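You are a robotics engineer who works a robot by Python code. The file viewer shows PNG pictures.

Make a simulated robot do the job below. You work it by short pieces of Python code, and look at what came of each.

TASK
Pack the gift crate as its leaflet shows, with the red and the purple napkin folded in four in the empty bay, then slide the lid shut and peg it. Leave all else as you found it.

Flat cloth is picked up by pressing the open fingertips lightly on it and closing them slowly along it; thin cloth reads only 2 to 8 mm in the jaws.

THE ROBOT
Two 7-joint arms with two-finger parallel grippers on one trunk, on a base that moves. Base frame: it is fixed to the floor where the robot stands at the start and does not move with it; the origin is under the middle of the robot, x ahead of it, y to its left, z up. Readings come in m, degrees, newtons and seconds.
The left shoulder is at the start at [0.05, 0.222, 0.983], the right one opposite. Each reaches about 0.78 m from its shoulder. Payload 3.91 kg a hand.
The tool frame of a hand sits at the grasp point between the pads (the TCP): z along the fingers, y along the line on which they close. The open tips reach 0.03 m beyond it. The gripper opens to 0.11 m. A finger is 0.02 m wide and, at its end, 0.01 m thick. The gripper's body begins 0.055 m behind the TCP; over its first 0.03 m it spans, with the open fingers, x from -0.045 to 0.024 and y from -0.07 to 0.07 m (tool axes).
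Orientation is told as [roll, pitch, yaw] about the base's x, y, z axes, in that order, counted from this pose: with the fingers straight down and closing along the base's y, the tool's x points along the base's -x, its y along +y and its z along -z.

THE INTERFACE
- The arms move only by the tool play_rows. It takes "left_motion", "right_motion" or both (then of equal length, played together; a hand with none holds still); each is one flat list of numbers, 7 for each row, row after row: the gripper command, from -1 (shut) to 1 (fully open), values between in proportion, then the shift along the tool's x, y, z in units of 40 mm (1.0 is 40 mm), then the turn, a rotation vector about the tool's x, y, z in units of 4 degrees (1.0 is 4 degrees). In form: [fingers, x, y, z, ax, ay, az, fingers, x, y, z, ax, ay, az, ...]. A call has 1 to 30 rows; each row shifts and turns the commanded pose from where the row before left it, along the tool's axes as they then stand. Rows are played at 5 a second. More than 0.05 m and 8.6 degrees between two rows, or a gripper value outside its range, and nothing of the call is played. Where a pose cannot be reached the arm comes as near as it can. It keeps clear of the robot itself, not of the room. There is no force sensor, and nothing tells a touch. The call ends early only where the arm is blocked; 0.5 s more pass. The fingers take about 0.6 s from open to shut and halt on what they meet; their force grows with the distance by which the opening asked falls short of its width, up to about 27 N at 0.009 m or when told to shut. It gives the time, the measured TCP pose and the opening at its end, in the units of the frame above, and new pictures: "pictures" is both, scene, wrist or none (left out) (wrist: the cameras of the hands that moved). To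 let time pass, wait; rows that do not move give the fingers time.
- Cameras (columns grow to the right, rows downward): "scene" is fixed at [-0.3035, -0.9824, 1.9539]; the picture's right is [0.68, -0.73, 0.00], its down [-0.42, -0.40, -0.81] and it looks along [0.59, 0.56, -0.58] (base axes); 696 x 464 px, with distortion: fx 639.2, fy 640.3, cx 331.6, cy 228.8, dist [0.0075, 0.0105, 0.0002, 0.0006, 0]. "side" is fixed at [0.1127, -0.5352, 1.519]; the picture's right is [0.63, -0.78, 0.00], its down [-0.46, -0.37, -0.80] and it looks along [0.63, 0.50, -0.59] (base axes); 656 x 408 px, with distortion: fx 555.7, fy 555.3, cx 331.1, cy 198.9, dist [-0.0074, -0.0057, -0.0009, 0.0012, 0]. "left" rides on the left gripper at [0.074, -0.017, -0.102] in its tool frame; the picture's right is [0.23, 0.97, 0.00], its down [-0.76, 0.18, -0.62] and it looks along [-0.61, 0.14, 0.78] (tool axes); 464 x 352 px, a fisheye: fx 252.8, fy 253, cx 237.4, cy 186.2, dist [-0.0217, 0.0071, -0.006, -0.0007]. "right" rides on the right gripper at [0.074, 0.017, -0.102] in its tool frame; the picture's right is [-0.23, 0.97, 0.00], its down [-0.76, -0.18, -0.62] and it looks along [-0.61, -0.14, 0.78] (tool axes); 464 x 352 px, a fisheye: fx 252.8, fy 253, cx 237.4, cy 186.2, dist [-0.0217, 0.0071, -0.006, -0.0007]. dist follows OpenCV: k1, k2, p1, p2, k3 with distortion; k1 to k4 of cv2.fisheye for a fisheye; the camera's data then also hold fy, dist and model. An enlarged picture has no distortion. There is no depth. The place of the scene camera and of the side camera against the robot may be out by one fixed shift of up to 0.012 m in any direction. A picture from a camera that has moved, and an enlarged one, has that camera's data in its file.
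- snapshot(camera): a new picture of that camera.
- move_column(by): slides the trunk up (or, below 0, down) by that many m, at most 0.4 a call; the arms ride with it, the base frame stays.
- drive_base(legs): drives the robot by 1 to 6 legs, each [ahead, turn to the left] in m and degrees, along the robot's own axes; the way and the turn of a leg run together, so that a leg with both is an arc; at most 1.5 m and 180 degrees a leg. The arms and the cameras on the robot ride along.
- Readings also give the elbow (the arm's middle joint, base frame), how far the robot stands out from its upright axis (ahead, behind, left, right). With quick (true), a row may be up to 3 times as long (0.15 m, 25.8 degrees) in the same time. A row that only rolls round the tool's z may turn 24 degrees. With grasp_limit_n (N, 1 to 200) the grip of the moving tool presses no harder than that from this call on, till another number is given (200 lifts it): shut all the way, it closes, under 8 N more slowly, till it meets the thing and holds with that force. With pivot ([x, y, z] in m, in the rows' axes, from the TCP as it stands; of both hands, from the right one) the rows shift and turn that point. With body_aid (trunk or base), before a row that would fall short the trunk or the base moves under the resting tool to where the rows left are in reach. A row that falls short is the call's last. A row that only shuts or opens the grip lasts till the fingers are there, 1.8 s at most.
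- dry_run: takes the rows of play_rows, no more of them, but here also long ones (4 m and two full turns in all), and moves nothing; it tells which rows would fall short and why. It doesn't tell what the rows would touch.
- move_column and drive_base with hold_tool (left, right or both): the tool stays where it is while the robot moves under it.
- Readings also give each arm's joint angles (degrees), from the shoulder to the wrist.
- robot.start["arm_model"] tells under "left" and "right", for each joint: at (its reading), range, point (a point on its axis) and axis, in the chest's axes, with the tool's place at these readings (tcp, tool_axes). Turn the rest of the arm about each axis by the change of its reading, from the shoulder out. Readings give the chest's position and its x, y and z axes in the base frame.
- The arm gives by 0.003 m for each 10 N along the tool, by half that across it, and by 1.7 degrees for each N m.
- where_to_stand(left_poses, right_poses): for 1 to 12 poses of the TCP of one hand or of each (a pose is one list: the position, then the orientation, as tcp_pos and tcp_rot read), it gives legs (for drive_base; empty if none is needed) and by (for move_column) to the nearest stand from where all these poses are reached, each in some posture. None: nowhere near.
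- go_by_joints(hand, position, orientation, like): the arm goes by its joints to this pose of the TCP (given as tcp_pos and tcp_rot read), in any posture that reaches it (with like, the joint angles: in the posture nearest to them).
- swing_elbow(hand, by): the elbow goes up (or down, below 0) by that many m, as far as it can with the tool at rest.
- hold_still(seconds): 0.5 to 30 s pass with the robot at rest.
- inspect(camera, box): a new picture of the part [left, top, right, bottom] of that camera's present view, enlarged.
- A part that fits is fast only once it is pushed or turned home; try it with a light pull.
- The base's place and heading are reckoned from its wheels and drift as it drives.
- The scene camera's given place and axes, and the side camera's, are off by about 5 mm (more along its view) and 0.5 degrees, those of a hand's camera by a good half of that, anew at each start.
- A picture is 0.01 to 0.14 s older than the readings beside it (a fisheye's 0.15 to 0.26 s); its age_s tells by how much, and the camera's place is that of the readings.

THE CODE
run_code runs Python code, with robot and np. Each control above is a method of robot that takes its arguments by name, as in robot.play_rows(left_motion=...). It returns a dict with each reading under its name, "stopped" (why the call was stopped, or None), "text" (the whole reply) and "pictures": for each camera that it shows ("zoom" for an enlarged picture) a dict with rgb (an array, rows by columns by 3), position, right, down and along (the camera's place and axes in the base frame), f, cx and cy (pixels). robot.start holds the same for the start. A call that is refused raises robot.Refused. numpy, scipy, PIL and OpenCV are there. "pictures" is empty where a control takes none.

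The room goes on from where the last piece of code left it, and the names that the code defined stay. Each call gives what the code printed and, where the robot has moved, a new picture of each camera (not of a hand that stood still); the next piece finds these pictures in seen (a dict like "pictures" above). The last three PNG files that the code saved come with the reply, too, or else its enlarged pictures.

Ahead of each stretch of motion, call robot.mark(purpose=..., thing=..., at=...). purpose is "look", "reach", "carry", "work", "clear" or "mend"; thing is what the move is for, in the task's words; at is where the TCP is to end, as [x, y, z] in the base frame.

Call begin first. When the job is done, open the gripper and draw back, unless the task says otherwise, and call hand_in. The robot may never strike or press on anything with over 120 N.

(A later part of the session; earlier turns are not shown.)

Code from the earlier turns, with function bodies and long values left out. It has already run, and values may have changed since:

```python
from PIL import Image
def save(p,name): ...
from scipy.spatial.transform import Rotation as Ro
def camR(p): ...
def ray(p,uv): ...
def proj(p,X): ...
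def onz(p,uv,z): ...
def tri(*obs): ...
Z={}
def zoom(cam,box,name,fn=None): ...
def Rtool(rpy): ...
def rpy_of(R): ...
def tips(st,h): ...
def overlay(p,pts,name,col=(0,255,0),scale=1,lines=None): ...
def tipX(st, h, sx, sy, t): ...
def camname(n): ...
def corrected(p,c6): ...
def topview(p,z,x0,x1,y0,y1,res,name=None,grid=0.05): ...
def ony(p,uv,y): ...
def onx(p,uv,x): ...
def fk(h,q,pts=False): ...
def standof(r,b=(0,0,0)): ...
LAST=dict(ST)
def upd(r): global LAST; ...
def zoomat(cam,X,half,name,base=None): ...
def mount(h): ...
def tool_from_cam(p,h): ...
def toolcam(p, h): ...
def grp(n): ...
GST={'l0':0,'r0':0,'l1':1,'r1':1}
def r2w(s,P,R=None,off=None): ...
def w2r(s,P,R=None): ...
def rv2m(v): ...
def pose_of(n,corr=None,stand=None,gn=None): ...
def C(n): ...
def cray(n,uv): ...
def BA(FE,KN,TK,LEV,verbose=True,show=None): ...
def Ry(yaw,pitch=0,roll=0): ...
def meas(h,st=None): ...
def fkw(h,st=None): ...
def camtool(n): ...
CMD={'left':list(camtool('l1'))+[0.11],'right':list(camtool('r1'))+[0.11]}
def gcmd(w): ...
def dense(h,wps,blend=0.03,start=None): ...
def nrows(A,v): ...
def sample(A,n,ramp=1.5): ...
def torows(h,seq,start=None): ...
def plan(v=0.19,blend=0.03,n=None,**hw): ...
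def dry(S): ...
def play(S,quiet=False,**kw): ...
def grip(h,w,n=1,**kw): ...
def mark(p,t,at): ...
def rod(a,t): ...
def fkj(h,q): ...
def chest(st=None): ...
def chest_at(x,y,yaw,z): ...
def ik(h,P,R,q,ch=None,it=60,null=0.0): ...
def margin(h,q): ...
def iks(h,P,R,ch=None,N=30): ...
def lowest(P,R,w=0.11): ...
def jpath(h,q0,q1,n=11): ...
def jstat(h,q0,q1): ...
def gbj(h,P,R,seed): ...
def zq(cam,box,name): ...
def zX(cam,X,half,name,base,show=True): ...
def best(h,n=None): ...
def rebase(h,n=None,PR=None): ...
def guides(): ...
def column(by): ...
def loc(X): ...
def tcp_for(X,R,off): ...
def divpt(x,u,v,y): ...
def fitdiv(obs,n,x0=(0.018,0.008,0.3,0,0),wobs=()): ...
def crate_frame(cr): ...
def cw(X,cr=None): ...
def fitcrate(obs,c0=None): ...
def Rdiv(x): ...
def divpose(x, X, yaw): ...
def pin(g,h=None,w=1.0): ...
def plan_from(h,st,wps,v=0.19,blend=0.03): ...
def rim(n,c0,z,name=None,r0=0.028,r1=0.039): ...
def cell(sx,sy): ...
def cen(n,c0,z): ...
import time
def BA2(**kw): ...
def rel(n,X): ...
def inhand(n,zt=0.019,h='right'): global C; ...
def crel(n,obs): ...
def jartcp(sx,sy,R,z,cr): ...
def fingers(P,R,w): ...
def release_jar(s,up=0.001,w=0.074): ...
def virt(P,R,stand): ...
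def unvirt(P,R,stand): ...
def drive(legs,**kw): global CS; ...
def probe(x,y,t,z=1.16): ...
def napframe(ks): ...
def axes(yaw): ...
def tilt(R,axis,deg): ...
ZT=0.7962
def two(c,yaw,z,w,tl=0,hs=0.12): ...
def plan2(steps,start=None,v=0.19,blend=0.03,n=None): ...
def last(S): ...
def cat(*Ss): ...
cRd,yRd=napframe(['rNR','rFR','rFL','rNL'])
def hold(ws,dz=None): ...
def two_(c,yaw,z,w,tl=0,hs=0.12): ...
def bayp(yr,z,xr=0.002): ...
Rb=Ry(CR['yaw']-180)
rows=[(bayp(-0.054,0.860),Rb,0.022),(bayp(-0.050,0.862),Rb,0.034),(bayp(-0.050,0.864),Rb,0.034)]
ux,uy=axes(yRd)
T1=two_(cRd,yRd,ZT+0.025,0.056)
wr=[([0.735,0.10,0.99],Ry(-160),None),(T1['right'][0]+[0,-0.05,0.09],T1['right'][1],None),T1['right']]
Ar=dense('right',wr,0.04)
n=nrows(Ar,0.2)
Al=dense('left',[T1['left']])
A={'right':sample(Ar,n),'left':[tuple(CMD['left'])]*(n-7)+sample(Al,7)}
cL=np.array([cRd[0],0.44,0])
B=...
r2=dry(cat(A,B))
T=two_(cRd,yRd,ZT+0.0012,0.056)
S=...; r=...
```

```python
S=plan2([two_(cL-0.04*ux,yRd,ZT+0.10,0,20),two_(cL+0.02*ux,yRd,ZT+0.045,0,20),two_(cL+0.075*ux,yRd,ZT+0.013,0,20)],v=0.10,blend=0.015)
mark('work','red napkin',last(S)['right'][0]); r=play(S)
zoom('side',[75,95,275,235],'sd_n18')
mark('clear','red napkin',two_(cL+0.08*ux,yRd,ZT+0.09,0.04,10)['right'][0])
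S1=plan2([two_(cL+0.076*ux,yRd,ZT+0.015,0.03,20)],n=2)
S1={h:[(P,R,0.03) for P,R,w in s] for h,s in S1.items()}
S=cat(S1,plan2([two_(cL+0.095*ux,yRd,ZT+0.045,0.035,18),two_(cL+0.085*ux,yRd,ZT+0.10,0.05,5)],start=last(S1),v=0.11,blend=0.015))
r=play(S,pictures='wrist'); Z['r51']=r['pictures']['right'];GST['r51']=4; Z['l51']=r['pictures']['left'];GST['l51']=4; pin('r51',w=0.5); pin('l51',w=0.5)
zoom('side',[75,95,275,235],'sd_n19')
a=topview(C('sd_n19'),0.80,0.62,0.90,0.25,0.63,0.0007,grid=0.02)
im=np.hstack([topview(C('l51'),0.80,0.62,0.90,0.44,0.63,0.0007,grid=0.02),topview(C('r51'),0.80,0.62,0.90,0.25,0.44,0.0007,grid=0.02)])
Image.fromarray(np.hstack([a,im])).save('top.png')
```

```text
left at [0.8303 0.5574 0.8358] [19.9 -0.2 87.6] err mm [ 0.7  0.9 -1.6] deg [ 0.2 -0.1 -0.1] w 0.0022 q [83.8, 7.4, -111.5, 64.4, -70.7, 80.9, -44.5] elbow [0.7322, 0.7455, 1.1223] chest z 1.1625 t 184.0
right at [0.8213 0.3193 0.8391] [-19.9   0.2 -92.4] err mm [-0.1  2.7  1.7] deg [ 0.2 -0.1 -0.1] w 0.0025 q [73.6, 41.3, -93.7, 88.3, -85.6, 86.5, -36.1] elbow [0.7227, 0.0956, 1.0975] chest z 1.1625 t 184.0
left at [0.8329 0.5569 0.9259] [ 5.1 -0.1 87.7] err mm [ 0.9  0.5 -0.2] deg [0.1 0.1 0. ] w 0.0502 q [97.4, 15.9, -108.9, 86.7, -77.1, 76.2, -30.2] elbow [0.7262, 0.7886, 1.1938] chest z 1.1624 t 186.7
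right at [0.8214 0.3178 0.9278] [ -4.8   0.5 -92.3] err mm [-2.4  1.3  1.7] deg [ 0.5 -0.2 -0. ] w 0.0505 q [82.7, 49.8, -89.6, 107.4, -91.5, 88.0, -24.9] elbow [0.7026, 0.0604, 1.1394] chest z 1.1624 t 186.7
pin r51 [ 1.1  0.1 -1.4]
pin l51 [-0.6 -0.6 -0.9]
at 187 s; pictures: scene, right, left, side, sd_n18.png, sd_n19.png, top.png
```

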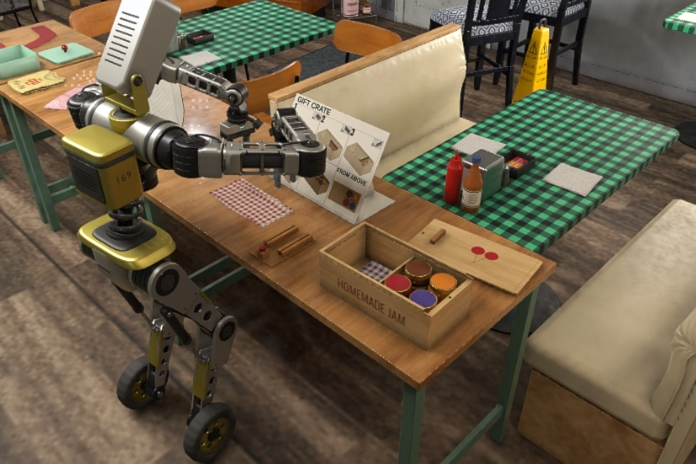

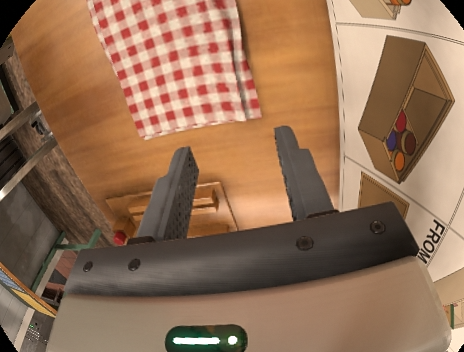

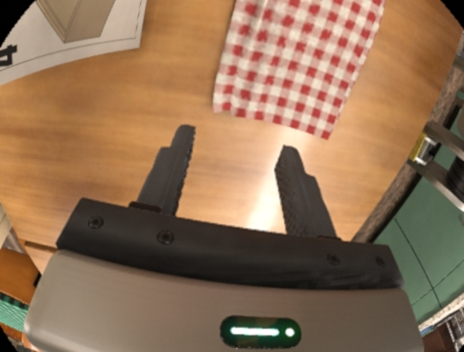

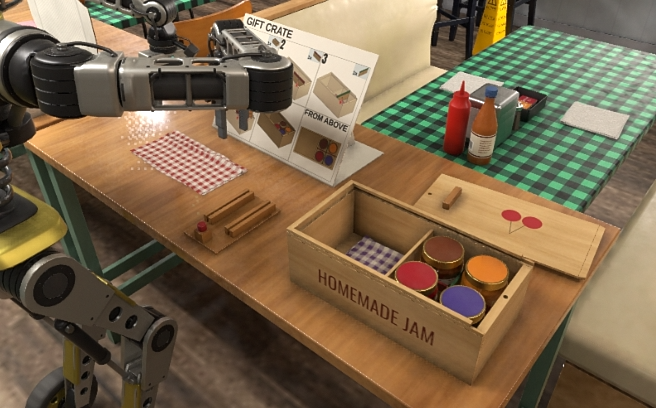

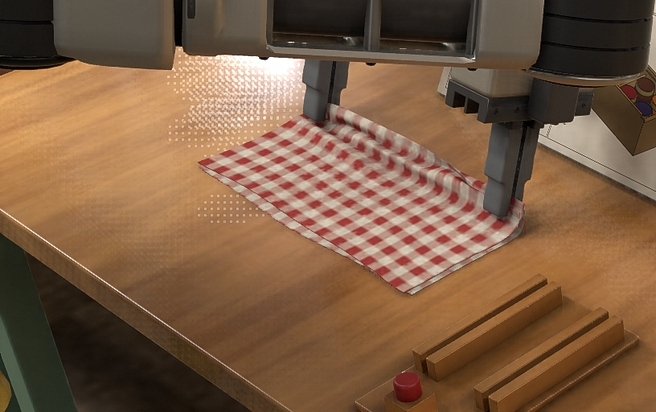

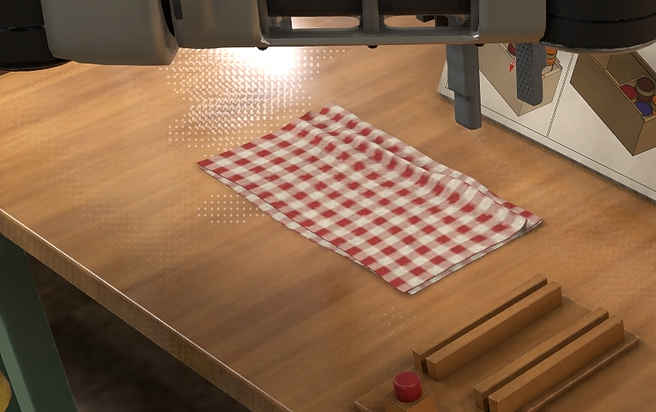

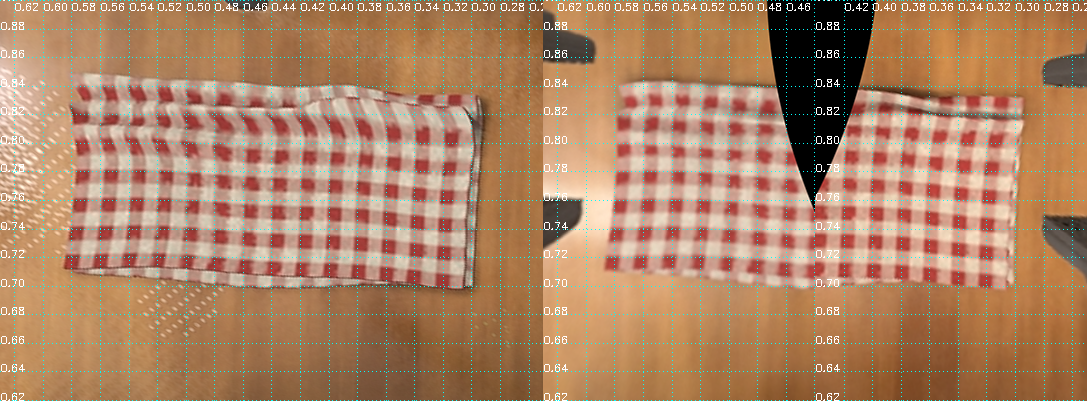

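```python
cS=np.array([0.7705,0.440,0]); yS=-3.0; Rs=Ry(yS-180)
S=plan(left=[([0.72,0.76,1.08],Ry(60),0.056)],right=[(cS+[0,-0.03,0.915],Ry(-160),0.056),(cS+[0,0,0.885],Rs,None),(cS+[0,0,0.85],None,None)],blend=0.02)
r=dry(S)
if 'every row' in r['text']:
    mark('reach','red napkin',cS+[0,0,0.829])
    S['right']+=plan_from('right',S['right'][-1],[(cS+[0,0,0.8287],None,None)],v=0.05); S['left']+=[S['left'][-1]]*(len(S['right'])-len(S['left']))
    r=play(S,pictures='wrist')
    mark('work','red napkin',cS+[0,0,0.829])
    P0,R0,_=CMD['right']
    r=play({'right':[(P0+[0,0,dz],R0,w) for w,dz in zip([0.05,0.043,0.036,0.029,0.022,0.015,0.008,0.0,0.0],[0,0,0,0,0,0,0.001,0.002,0.004])]},pictures='wrist')
    zoom('side',[105,105,275,225],'sd_n20')
```

```text
rows 15 | every row is in reach
left at [0.7185 0.7618 1.078 ] [-0.1 -0.1 60.1] err mm [-1.5  1.8 -2. ] deg [ 0.  -0.1  0.1] w 0.0554 q [121.3, 64.2, -103.7, 122.3, -71.1, 95.2, -67.9] elbow [0.546, 0.9669, 1.2342] chest z 1.162 t 190.7
right at [0.771  0.443  0.8308] [ -0.2   0.1 176.7] err mm [0.5 3.  2.1] deg [ 0.2 -0.1 -0.3] w 0.0555 q [71.2, 28.7, -95.8, 106.7, -110.4, 80.8, 89.2] elbow [0.7407, 0.1537, 1.0729] chest z 1.162 t 190.7
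right at [0.769  0.4428 0.8341] [ -0.2   0.4 176.7] err mm [-1.5  2.8  1.4] deg [ 0.2 -0.4 -0.3] w 0.0082 q [71.4, 28.9, -95.6, 107.4, -110.4, 81.1, 89.4] elbow [0.7424, 0.1529, 1.0733] chest z 1.1619 t 199.1
at 199 s; pictures: scene, right, left, side, sd_n20.png
```

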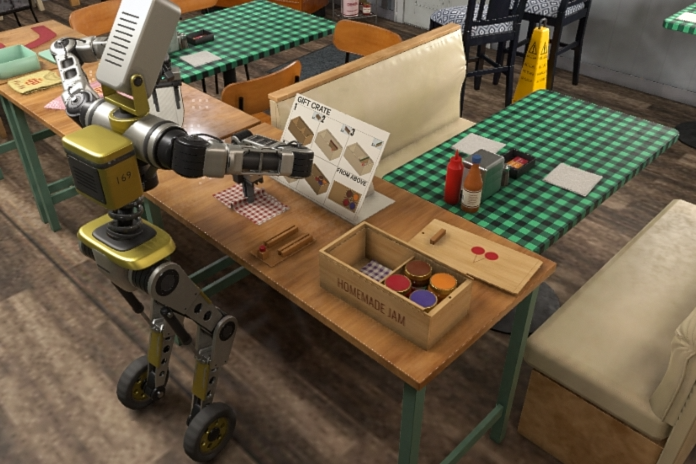

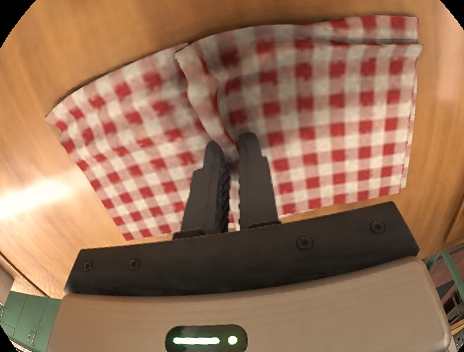

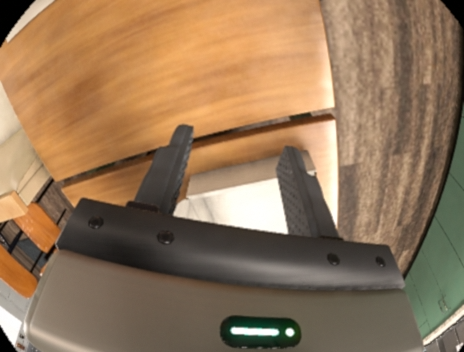

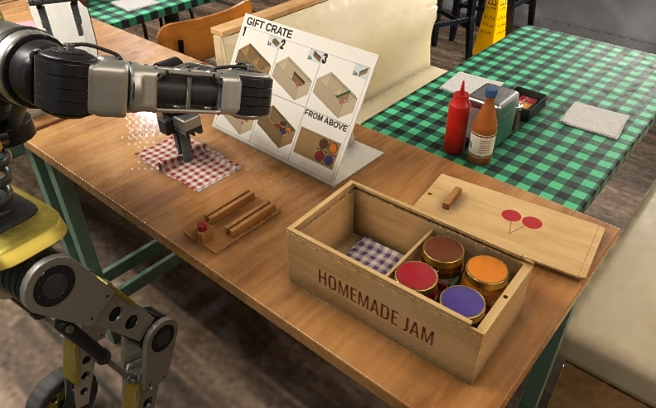

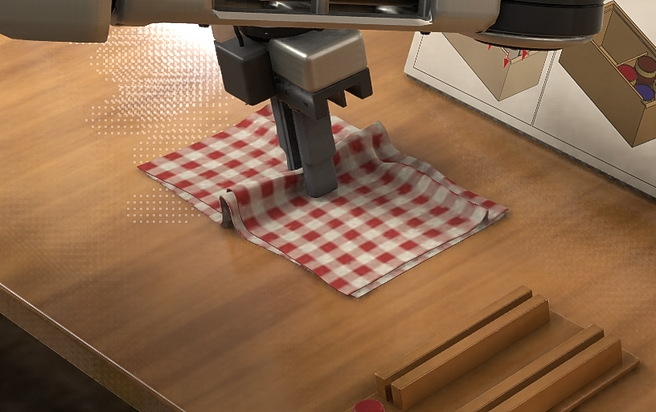

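```python
mark('carry','red napkin',bayp(-0.052,0.868))
S1=plan(right=[(cS+[0,0,0.97],None,0)],v=0.10)['right']
A1=dense('right',[(cS+[0,0,0.99],None,0),([0.745,0.22,1.06],Rb,0),(bayp(0.13,1.09),None,0),(bayp(0.050,1.085),None,0)],0.03)
# slow at first, while the halves slide together
N=len(A1)-1; s=[];x=0
while x<N:
    v=min(18 if x<150 else 32, 6+9*len(s), max(5,(N-x)*0.6)); x=min(N,x+v); s.append(x)
B=np.array([np.interp(s,np.arange(N+1),A1[:,j]) for j in range(8)]).T
S={'right':[(b[:3],Ro.from_quat(b[3:7]).as_matrix(),b[7]) for b in B]}
r=dry(S)
if 'every row' in r['text']:
    r=play(S); zoom('side',[270,120,460,290],'sd_n21'); r=robot.snapshot(camera='right'); Z['r52']=r['pictures']['right'];GST['r52']=4; pin('r52',w=0.5)
    zoom('right',[160,0,240,70],'r52a'); zoom('right',[320,75,400,155],'r52b')
```

```text
rows 29 | every row is in reach
right at [ 0.7182 -0.0722  1.0846] [ -0.4   0.1 180. ] err mm [-2.1 -0.1 -0.4] deg [ 0.4 -0.1 -0.3] w 0.0082 q [91.5, 101.4, -69.8, 92.5, -88.9, 111.6, -3.5] elbow [0.4653, -0.0431, 1.1707] chest z 1.162 t 205.4
pin r52 [ 1.2 -0.9  0.1]
at 206 s; pictures: scene, right, side, sd_n21.png, r52a.png, r52b.png
```

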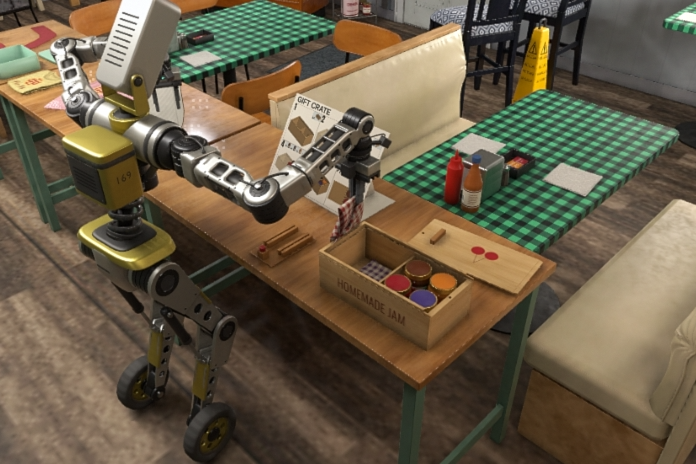

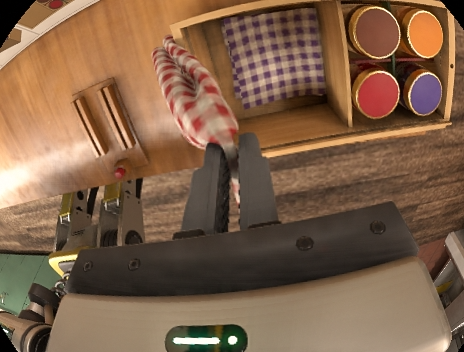

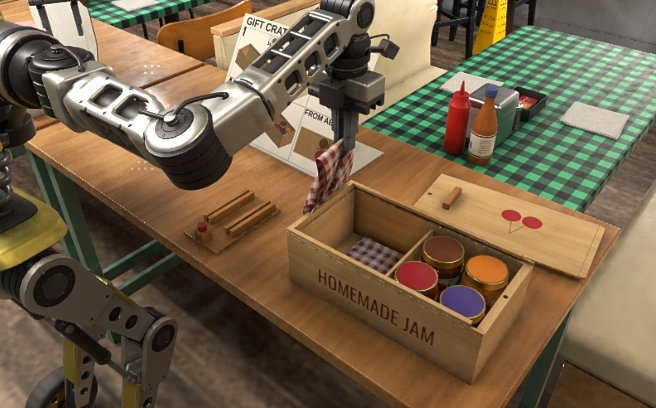

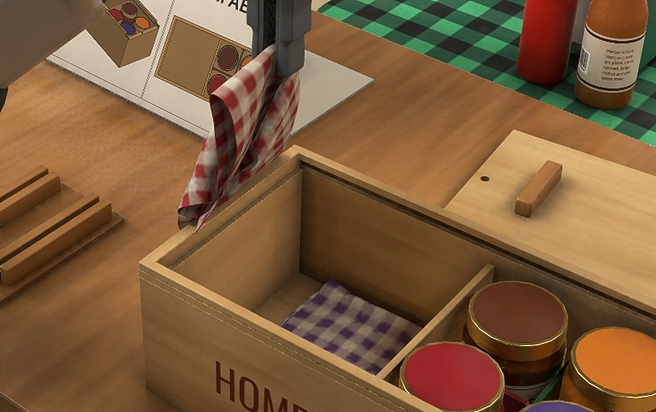

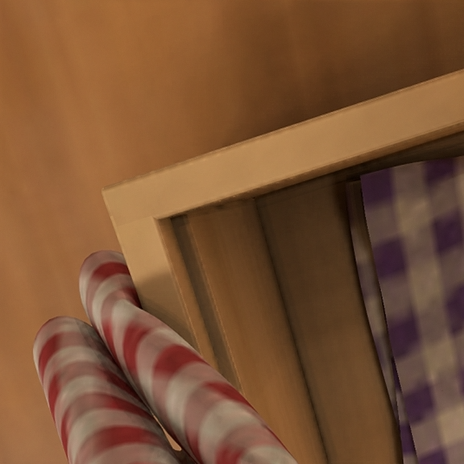

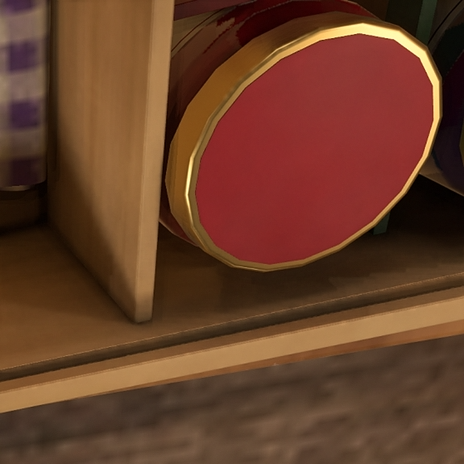

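```python
zoom('side',[275,125,395,225],'sd_n22'); zoom('scene',[305,180,395,255],'sc_n22'); zoom('right',[130,15,290,235],'r52c')
```

```text
at 206 s; pictures: sd_n22.png, sc_n22.png, r52c.png
```

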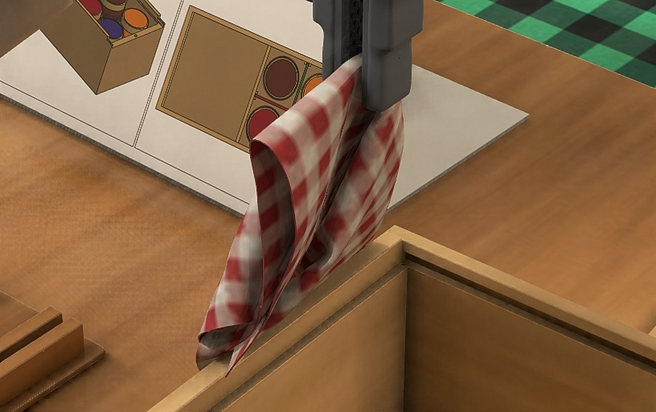

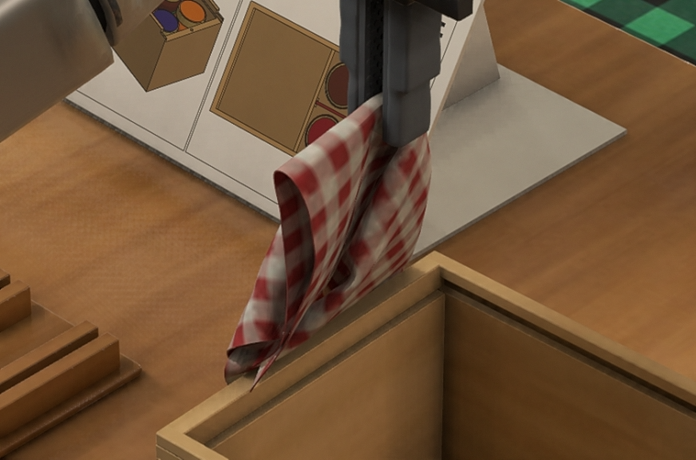

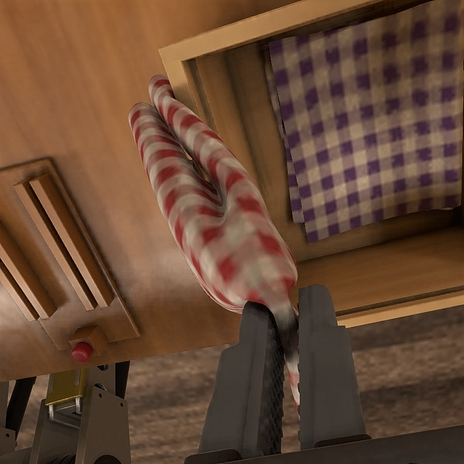

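```python
def Lside(tip,a,yaw=0):
    """left hand from the +y side, a degrees from upright, closing along x, camera on top"""
    R=Ro.from_euler('z',yaw,degrees=True).as_matrix()@tilt(Ry(90),[1,0,0],-a); return np.array(tip)-0.03*R[:,2],R
Pp=np.array([0.74,0.36,1.07])
PL,RL=Lside([0.73,0.52,0.93],60); print(PL,RL[:,2],RL[:,0])
S=plan(right=[(CMD['right'][0]+[0.004,0.10,0.0],None,0),(Pp,Ry(-90),0)],left=[(PL,RL,0.03)],v=0.14,blend=0.04)
r=dry(S)
if 'every row' in r['text']:
    mark('mend','red napkin',Pp)
    r=play(S,pictures='none'); time.sleep(1.0)
    zoom('side',[120,50,290,215],'sd_m1'); zoom('scene',[215,120,315,235],'sc_m1')
    Z['r53']=robot.snapshot(camera='right')['pictures']['right'];GST['r53']=4; Z['l53']=robot.snapshot(camera='left')['pictures']['left'];GST['l53']=4
    zoom('left',[140,0,340,200],'l53a')
```

```text
[0.73  0.546 0.945] [ 0.    -0.866 -0.5  ] [-0.    -0.5    0.866]
rows 22 | every row is in reach
right at [0.7386 0.3595 1.0684] [ -0.1   0.4 -90. ] err mm [-1.4 -0.5 -1.6] deg [ 0.4  0.1 -0. ] w 0.0022 q [97.3, 46.6, -77.2, 125.0, -75.1, 101.4, -4.1] elbow [0.7109, 0.0707, 1.1948] chest z 1.1621 t 210.8
left at [0.7317 0.5482 0.9455] [ 0.1 59.9 90.2] err mm [1.7 2.2 0.5] deg [0.1 0.1 0.1] w 0.0306 q [79.5, 53.6, -103.2, 119.2, -52.1, 28.4, -65.0] elbow [0.6095, 0.941, 1.1226] chest z 1.1621 t 210.8
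at 213 s; pictures: scene, right, left, side, sd_m1.png, sc_m1.png, l53a.png
```

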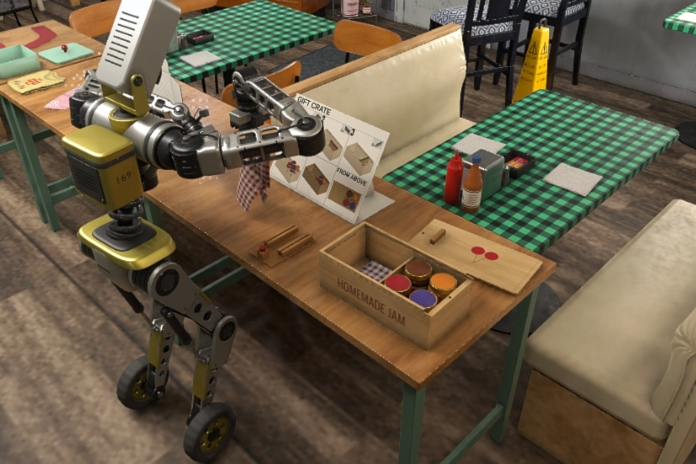

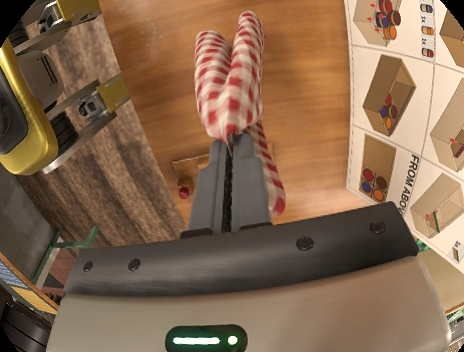

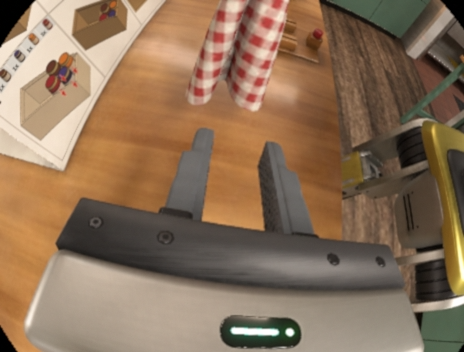

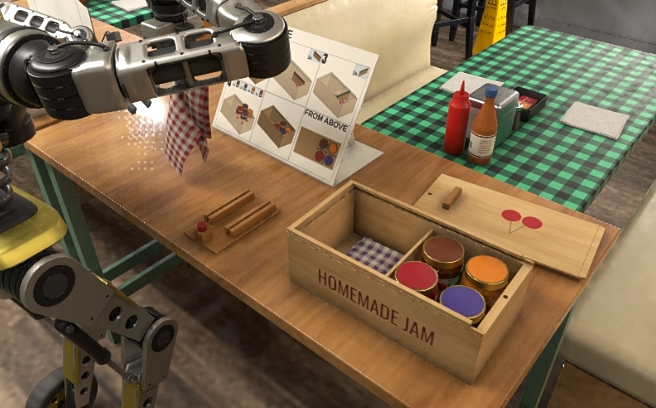

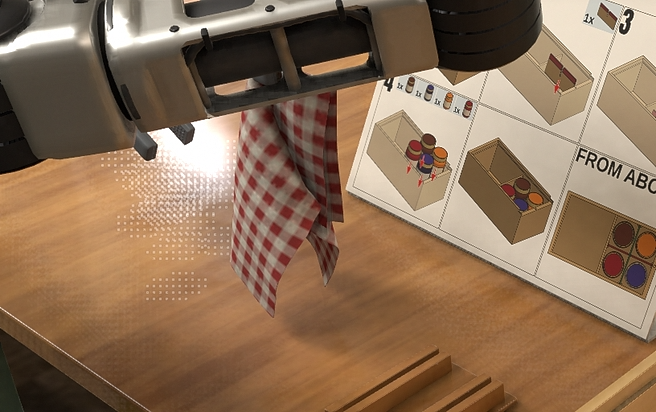

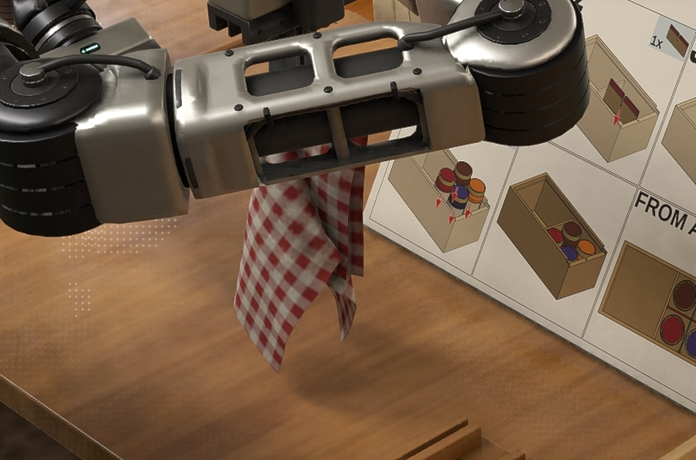

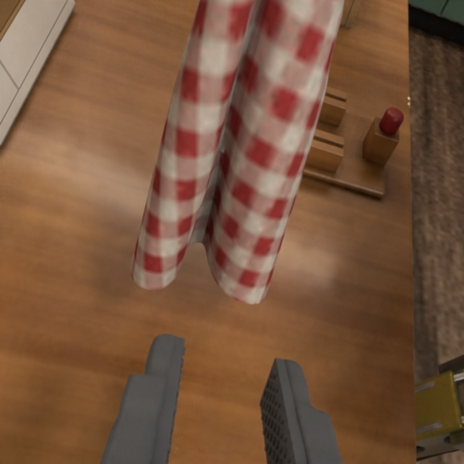

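```python
zoom('side',[150,85,230,185],'sd_m2'); zoom('left',[175,40,285,130],'l53b'); zoom('right',[175,0,295,150],'r53a')
```

```text
at 214 s; pictures: sd_m2.png, l53b.png, r53a.png
```

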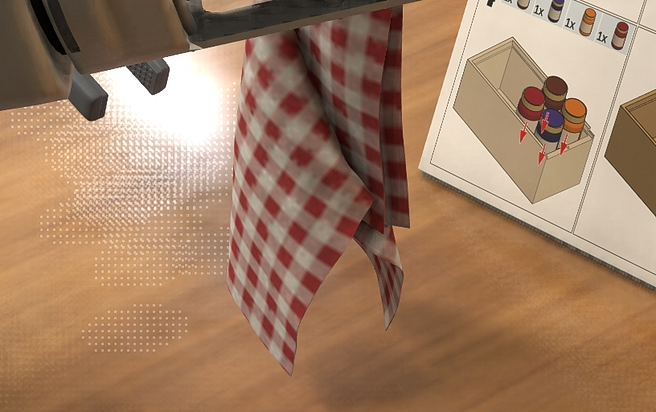

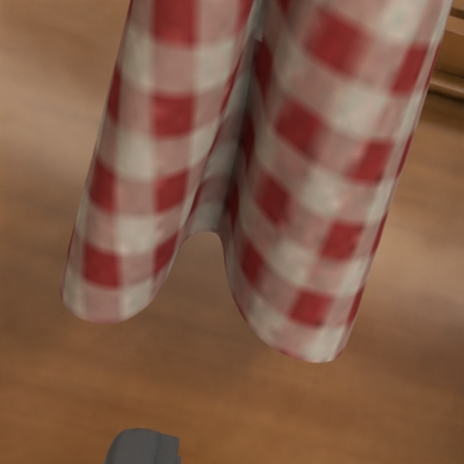

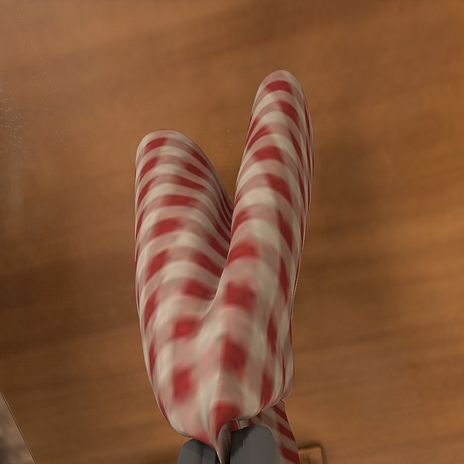

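```python
pin('r53',w=0.5); pin('l53',w=0.5)
for nm,obs in dict(lobeN=[('l53b',(300,358)),('r53a',(160,133)),('sd_m2',(229,287))],lobeF=[('l53b',(105,320)),('r53a',(280,72))],A=[('sd_m2',(291,375)),('sc_m1',(278,373))],B=[('sd_m2',(387,330)),('sc_m1',(342,343))],Cc=[('sd_m2',(409,228)),('sc_m1',(363,277))]).items():
    X,e=tri(*[(C(n),uv) for n,uv in obs]); print(nm,X,e)
for nm,uv in(('A',(291,375)),('B',(387,330))):
    for z in(0.80,0.815,0.83): X=onz(C('sd_m2'),uv,z); print(nm,X,np.linalg.norm(X-CMD['right'][0]+[0,0,0.01]),proj(C('l53'),X))
```

```text
pin r53 [0.8 0.4 0.8]
pin l53 [-0.8 -0.5 -0.3]
lobeN [0.7157 0.4288 0.8499] [0.004, 0.0056, 0.0047]
lobeF [0.773  0.4383 0.8647] [0.0045, 0.0045]
A [0.6873 0.3501 0.8363] [0.0002, 0.0002]
B [0.7575 0.3562 0.8267] [0.0004, 0.0004]
Cc [0.7499 0.3133 0.9108] [0.0001, 0.0001]
A [0.7178 0.3967 0.8   ] 0.26352012966918625 [[237.4773 116.0318]]
A [0.7051 0.3773 0.815 ] 0.24808580750622172 [[250.9781 100.0699]]
A [0.6923 0.358  0.83  ] 0.23489676709710325 [[264.3365  84.6074]]
B [0.782 0.39  0.8  ] 0.26507336620398897 [[190.1516 102.8166]]
B [0.7679 0.3707 0.815 ] 0.2468213249989513 [[204.4507  86.7435]]
B [0.7539 0.3515 0.83  ] 0.2305748103568343 [[218.9625  71.1109]]
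at 214 s; pictures: none, as the robot has not moved
```

```python
Rr=tilt(Ry(-90),[1,0,0],25); print(Rr[:,2])
S1=plan(left=[([0.74,0.76,0.99],Lside([0,0,0],15)[1],0.03)],right=[([0.74,0.50,1.07],None,0)],v=0.15)
wl=[([0.74,0.85,1.0],Ry(90),0.035)]
Al=dense('left',[([0.735,0.72,0.99],Lside([0,0,0],25)[1],0.03)]+wl,0.03); Ar=dense('right',[([0.74,0.57,1.065],None,0)])
n=nrows(Al,0.17); S1={'left':sample(Al,n),'right':sample(Ar,n)}
Ar=dense('right',[([0.74,0.53,1.025],tilt(Ry(-90),[1,0,0],5),0),([0.74,0.31,0.905],Rr,0)],0.02,start=S1['right'][-1]); n=nrows(Ar,0.11)
Al=dense('left',[([0.74,0.62,0.96],Lside([0,0,0],8)[1],0.035)],start=S1['left'][-1])
S2={'right':sample(Ar,n),'left':sample(Al,n)}
r=dry(cat(S1,S2))
if 'every row' in r['text']:
    mark('mend','red napkin',S2['right'][-1][0])
    r=play(cat(S1,S2),pictures='wrist'); time.sleep(0.5)
    Z['r54']=robot.snapshot(camera='right')['pictures']['right'];GST['r54']=4; Z['l54']=robot.snapshot(camera='left')['pictures']['left'];GST['l54']=4; pin('l54',w=0.5); pin('r54',w=0.5)
    zoom('side',[120,105,260,205],'sd_m3'); zoom('left',[130,0,370,130],'l54a')
```

```text
[ 0.      0.4226 -0.9063]
rows 27 | every row is in reach
left at [0.74   0.6197 0.9583] [-0.1  7.7 90.3] err mm [ 0.  -0.3 -1.7] deg [ 0.3 -0.1  0.3] w 0.0346 q [103.5, 41.6, -108.6, 121.5, -83.9, 69.2, -17.7] elbow [0.6554, 0.9031, 1.2132] chest z 1.1639 t 220.9
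right at [0.7384 0.3101 0.907 ] [  0.4  25.  -89.9] err mm [-1.6  0.1  2. ] deg [ 0.  -0.4 -0.1] w 0.0022 q [70.1, 74.5, -87.4, 129.3, -91.2, 59.0, -33.6] elbow [0.5977, -0.0151, 1.1285] chest z 1.1639 t 220.9
pin l54 [ 0.3 -0.  -0. ]
pin r54 [ 0.7 -0.3 -0.7]
at 221 s; pictures: scene, right, left, side, sd_m3.png, l54a.png
```

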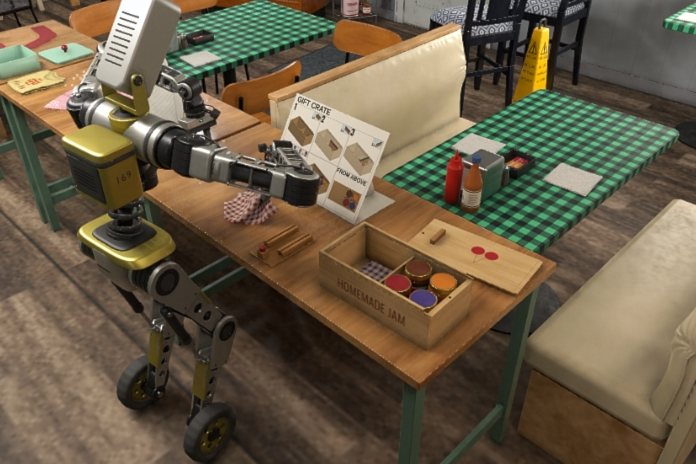

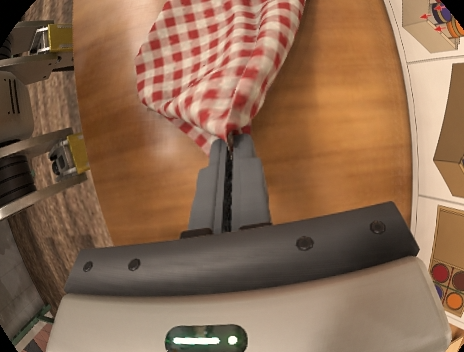

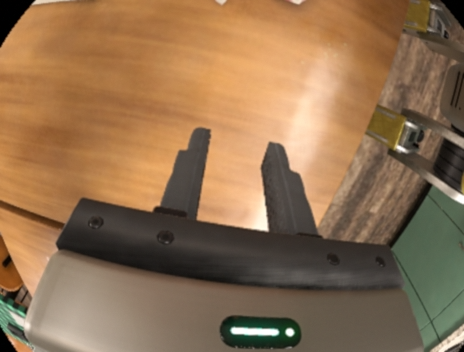

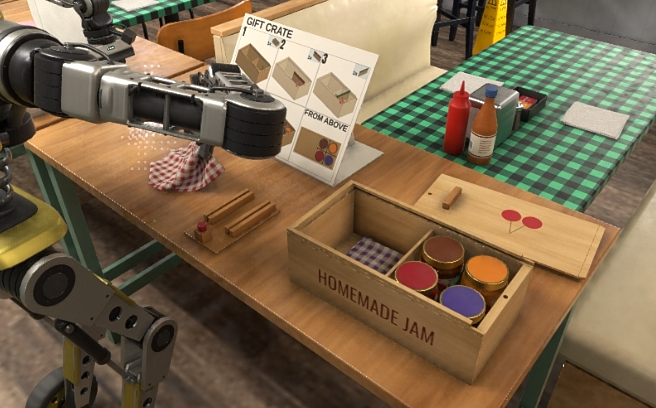

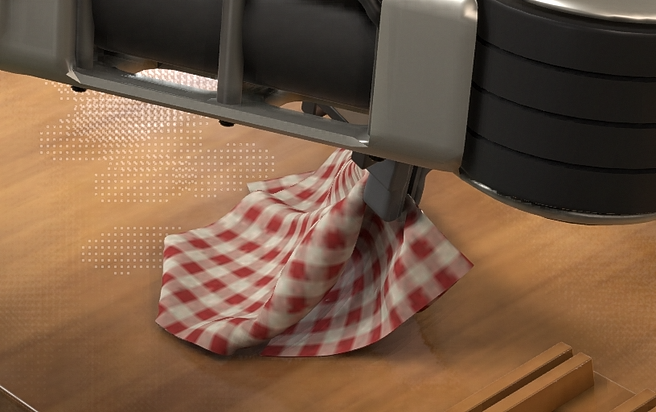

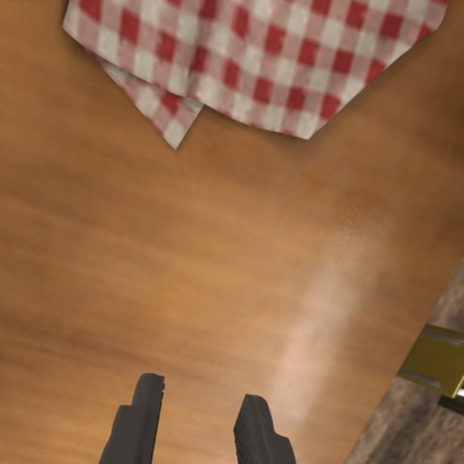

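```python
zq('left',[60,0,420,100],'l54b'); zq('right',[70,0,400,160],'r54a')
ims=[topview(C(n),0.80,0.60,0.88,0.26,0.58,0.0005,grid=0.02) for n in('l54b','r54a')]
Image.fromarray(np.hstack(ims)).save('top.png'); save(Z['l54b'],'l54b.png'); save(Z['r54a'],'r54a.png')
```

```text
at 221 s; pictures: top.png, l54b.png, r54a.png
```

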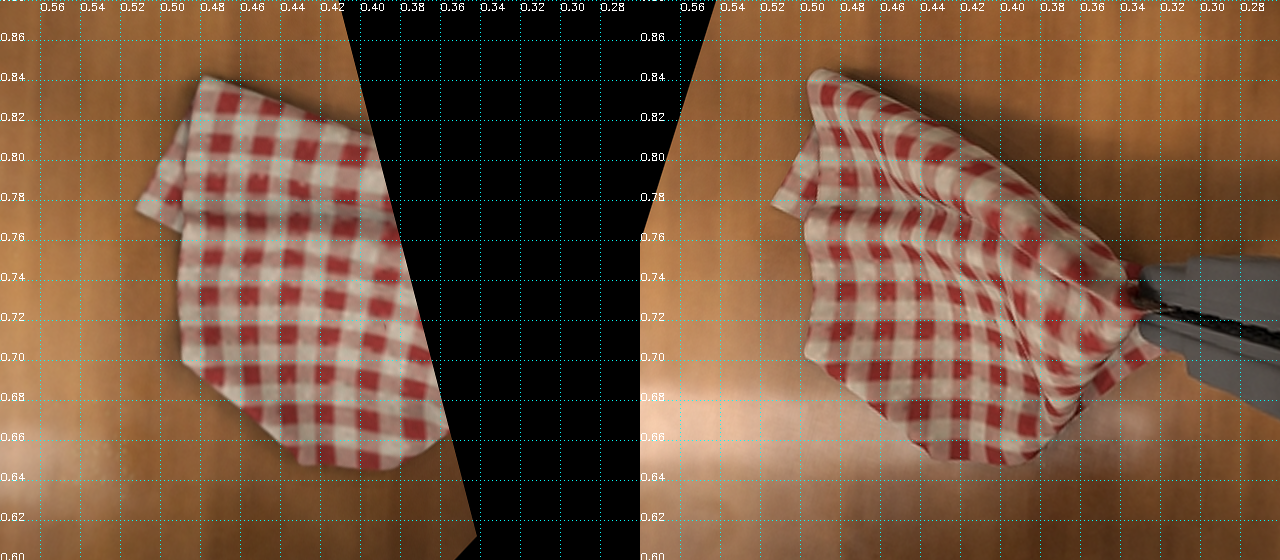

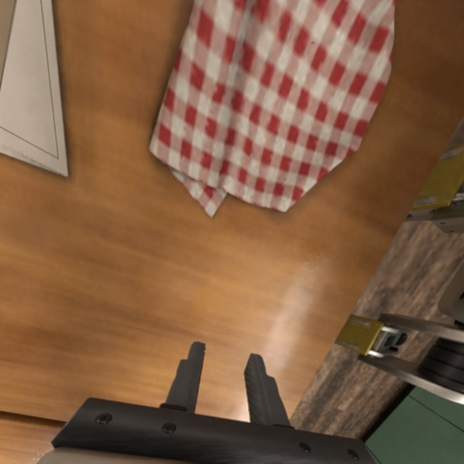

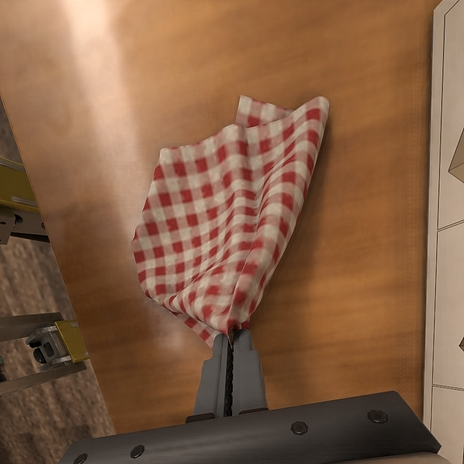

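```python
RL=Ry(90)
pB=np.array([0.782,0.504,0.8287]); pB2=np.array([0.852,0.508,0.8287])
S=plan(left=[(pB+[0,0.01,0.04],RL,0.0),(pB+[0,0,0.012],None,0)],blend=0.02,v=0.15)
S['left']+=plan_from('left',S['left'][-1],[(pB,None,0)],v=0.05)
S2={'left':plan_from('left',S['left'][-1],[(pB2,None,0)],v=0.06)}
S3={'left':plan_from('left',S2['left'][-1],[(pB2+[0,0,0.03],None,0),([0.79,0.485,0.885],None,0.045)],v=0.12,blend=0.012)}
r=dry(cat(S,S2,S3,{'left':plan_from('left',S3['left'][-1],[([0.783,0.465,0.828],None,None)])}))
if 'every row' in r['text']:
    mark('mend','red napkin',pB2)
    r=play(S,pictures='wrist'); zoom('left',[150,40,330,220],'l55a')
    r=play(cat(S2,S3),pictures='wrist')
    Z['r56']=robot.snapshot(camera='right')['pictures']['right'];GST['r56']=4; Z['l56']=robot.snapshot(camera='left')['pictures']['left'];GST['l56']=4; pin('l56',w=0.5); pin('r56',w=0.5)
    zq('left',[90,0,400,200],'l56a'); zq('right',[70,0,400,160],'r56a')
    Image.fromarray(np.hstack([topview(C(n),0.80,0.60,0.90,0.28,0.58,0.0005,grid=0.02) for n in('l56a','r56a')])).save('top.png')
```

```text
rows 29 | every row is in reach
left at [0.7847 0.5049 0.8312] [-0.2  0.3 90.3] err mm [2.7 0.9 2.5] deg [-0.3 -0.2  0.3] w 0.0002 q [88.0, 8.5, -114.8, 92.3, -93.4, 64.6, -9.9] elbow [0.7351, 0.7504, 1.1443] chest z 1.1619 t 223.3
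left at [0.7911 0.4847 0.8834] [-0.1  0.1 90.4] err mm [ 1.1 -0.3 -1.6] deg [-0.1 -0.1  0.4] w 0.0455 q [94.3, 6.2, -111.2, 92.0, -86.3, 69.1, -10.5] elbow [0.737, 0.738, 1.1741] chest z 1.1605 t 226.6
pin l56 [-0.4 -0.2  0.1]
pin r56 [ 1.   0.4 -1.2]
at 227 s; pictures: scene, left, side, l55a.png, top.png
```

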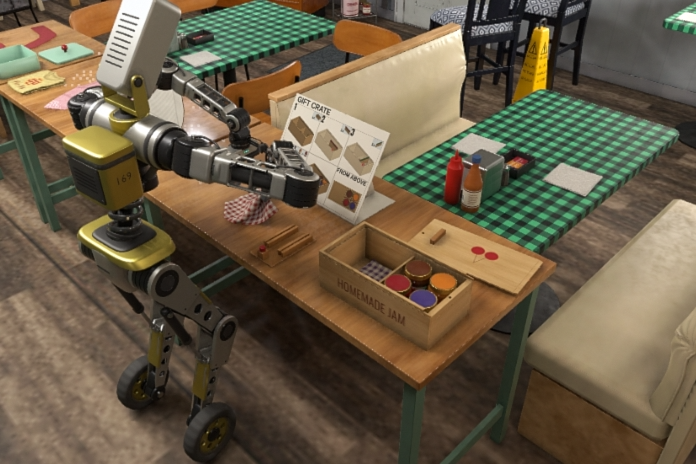

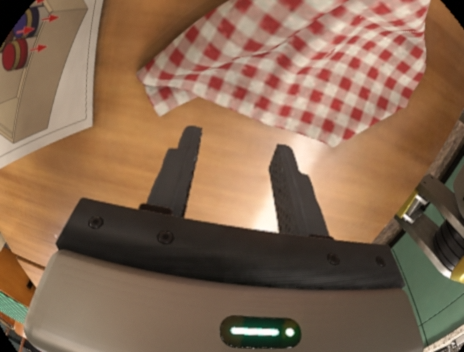

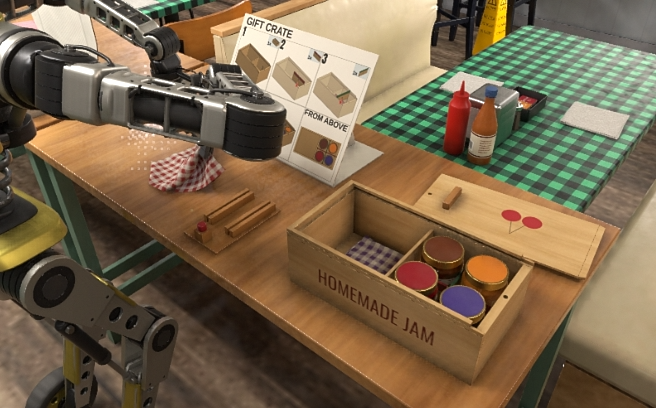

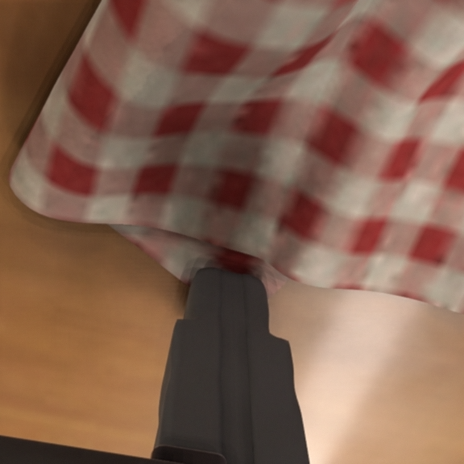

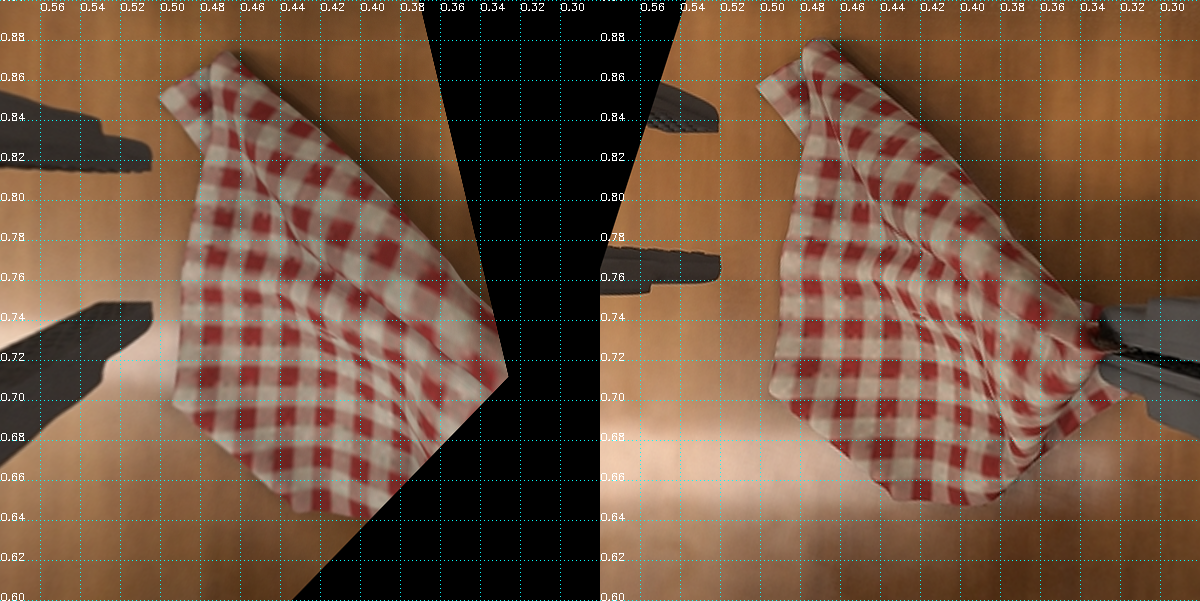

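```python
pM=np.array([0.783,0.476,0.8275]); RL=Ry(87)
S=plan(left=[(pM+[0,0,0.015],RL,0.042)],v=0.12); S['left']+=plan_from('left',S['left'][-1],[(pM,None,None)],v=0.05)
r=dry(S)
if 'every row' in r['text']:
    mark('mend','red napkin',pM); r=play(S,pictures='wrist'); zoom('left',[130,20,350,220],'l57a')
    r=play({'left':[(pM+[0,0,dz],RL,w) for w,dz in zip([0.036,0.029,0.022,0.015,0.008,0.0,0.0],[0,0,0,0,0.001,0.003,0.005])]},pictures='wrist')
    zoom('right',[70,0,400,160],'r57a')
```

```text
rows 7 | every row is in reach
left at [0.7855 0.4768 0.8312] [-0.3  0.2 87.1] err mm [2.5 0.8 3.7] deg [-0.2 -0.3  0.1] w 0.042 q [88.2, 3.2, -114.8, 87.9, -91.3, 64.9, -12.7] elbow [0.7376, 0.727, 1.1447] chest z 1.1595 t 228.1
left at [0.7834 0.4775 0.8326] [ 0.1  0.1 87. ] err mm [0.4 1.5 0.1] deg [-0.1  0.1 -0. ] w 0.0029 q [88.4, 3.4, -114.7, 88.4, -91.0, 65.2, -12.7] elbow [0.7366, 0.7232, 1.1435] chest z 1.1601 t 230.9
at 231 s; pictures: scene, left, side, l57a.png, r57a.png
```

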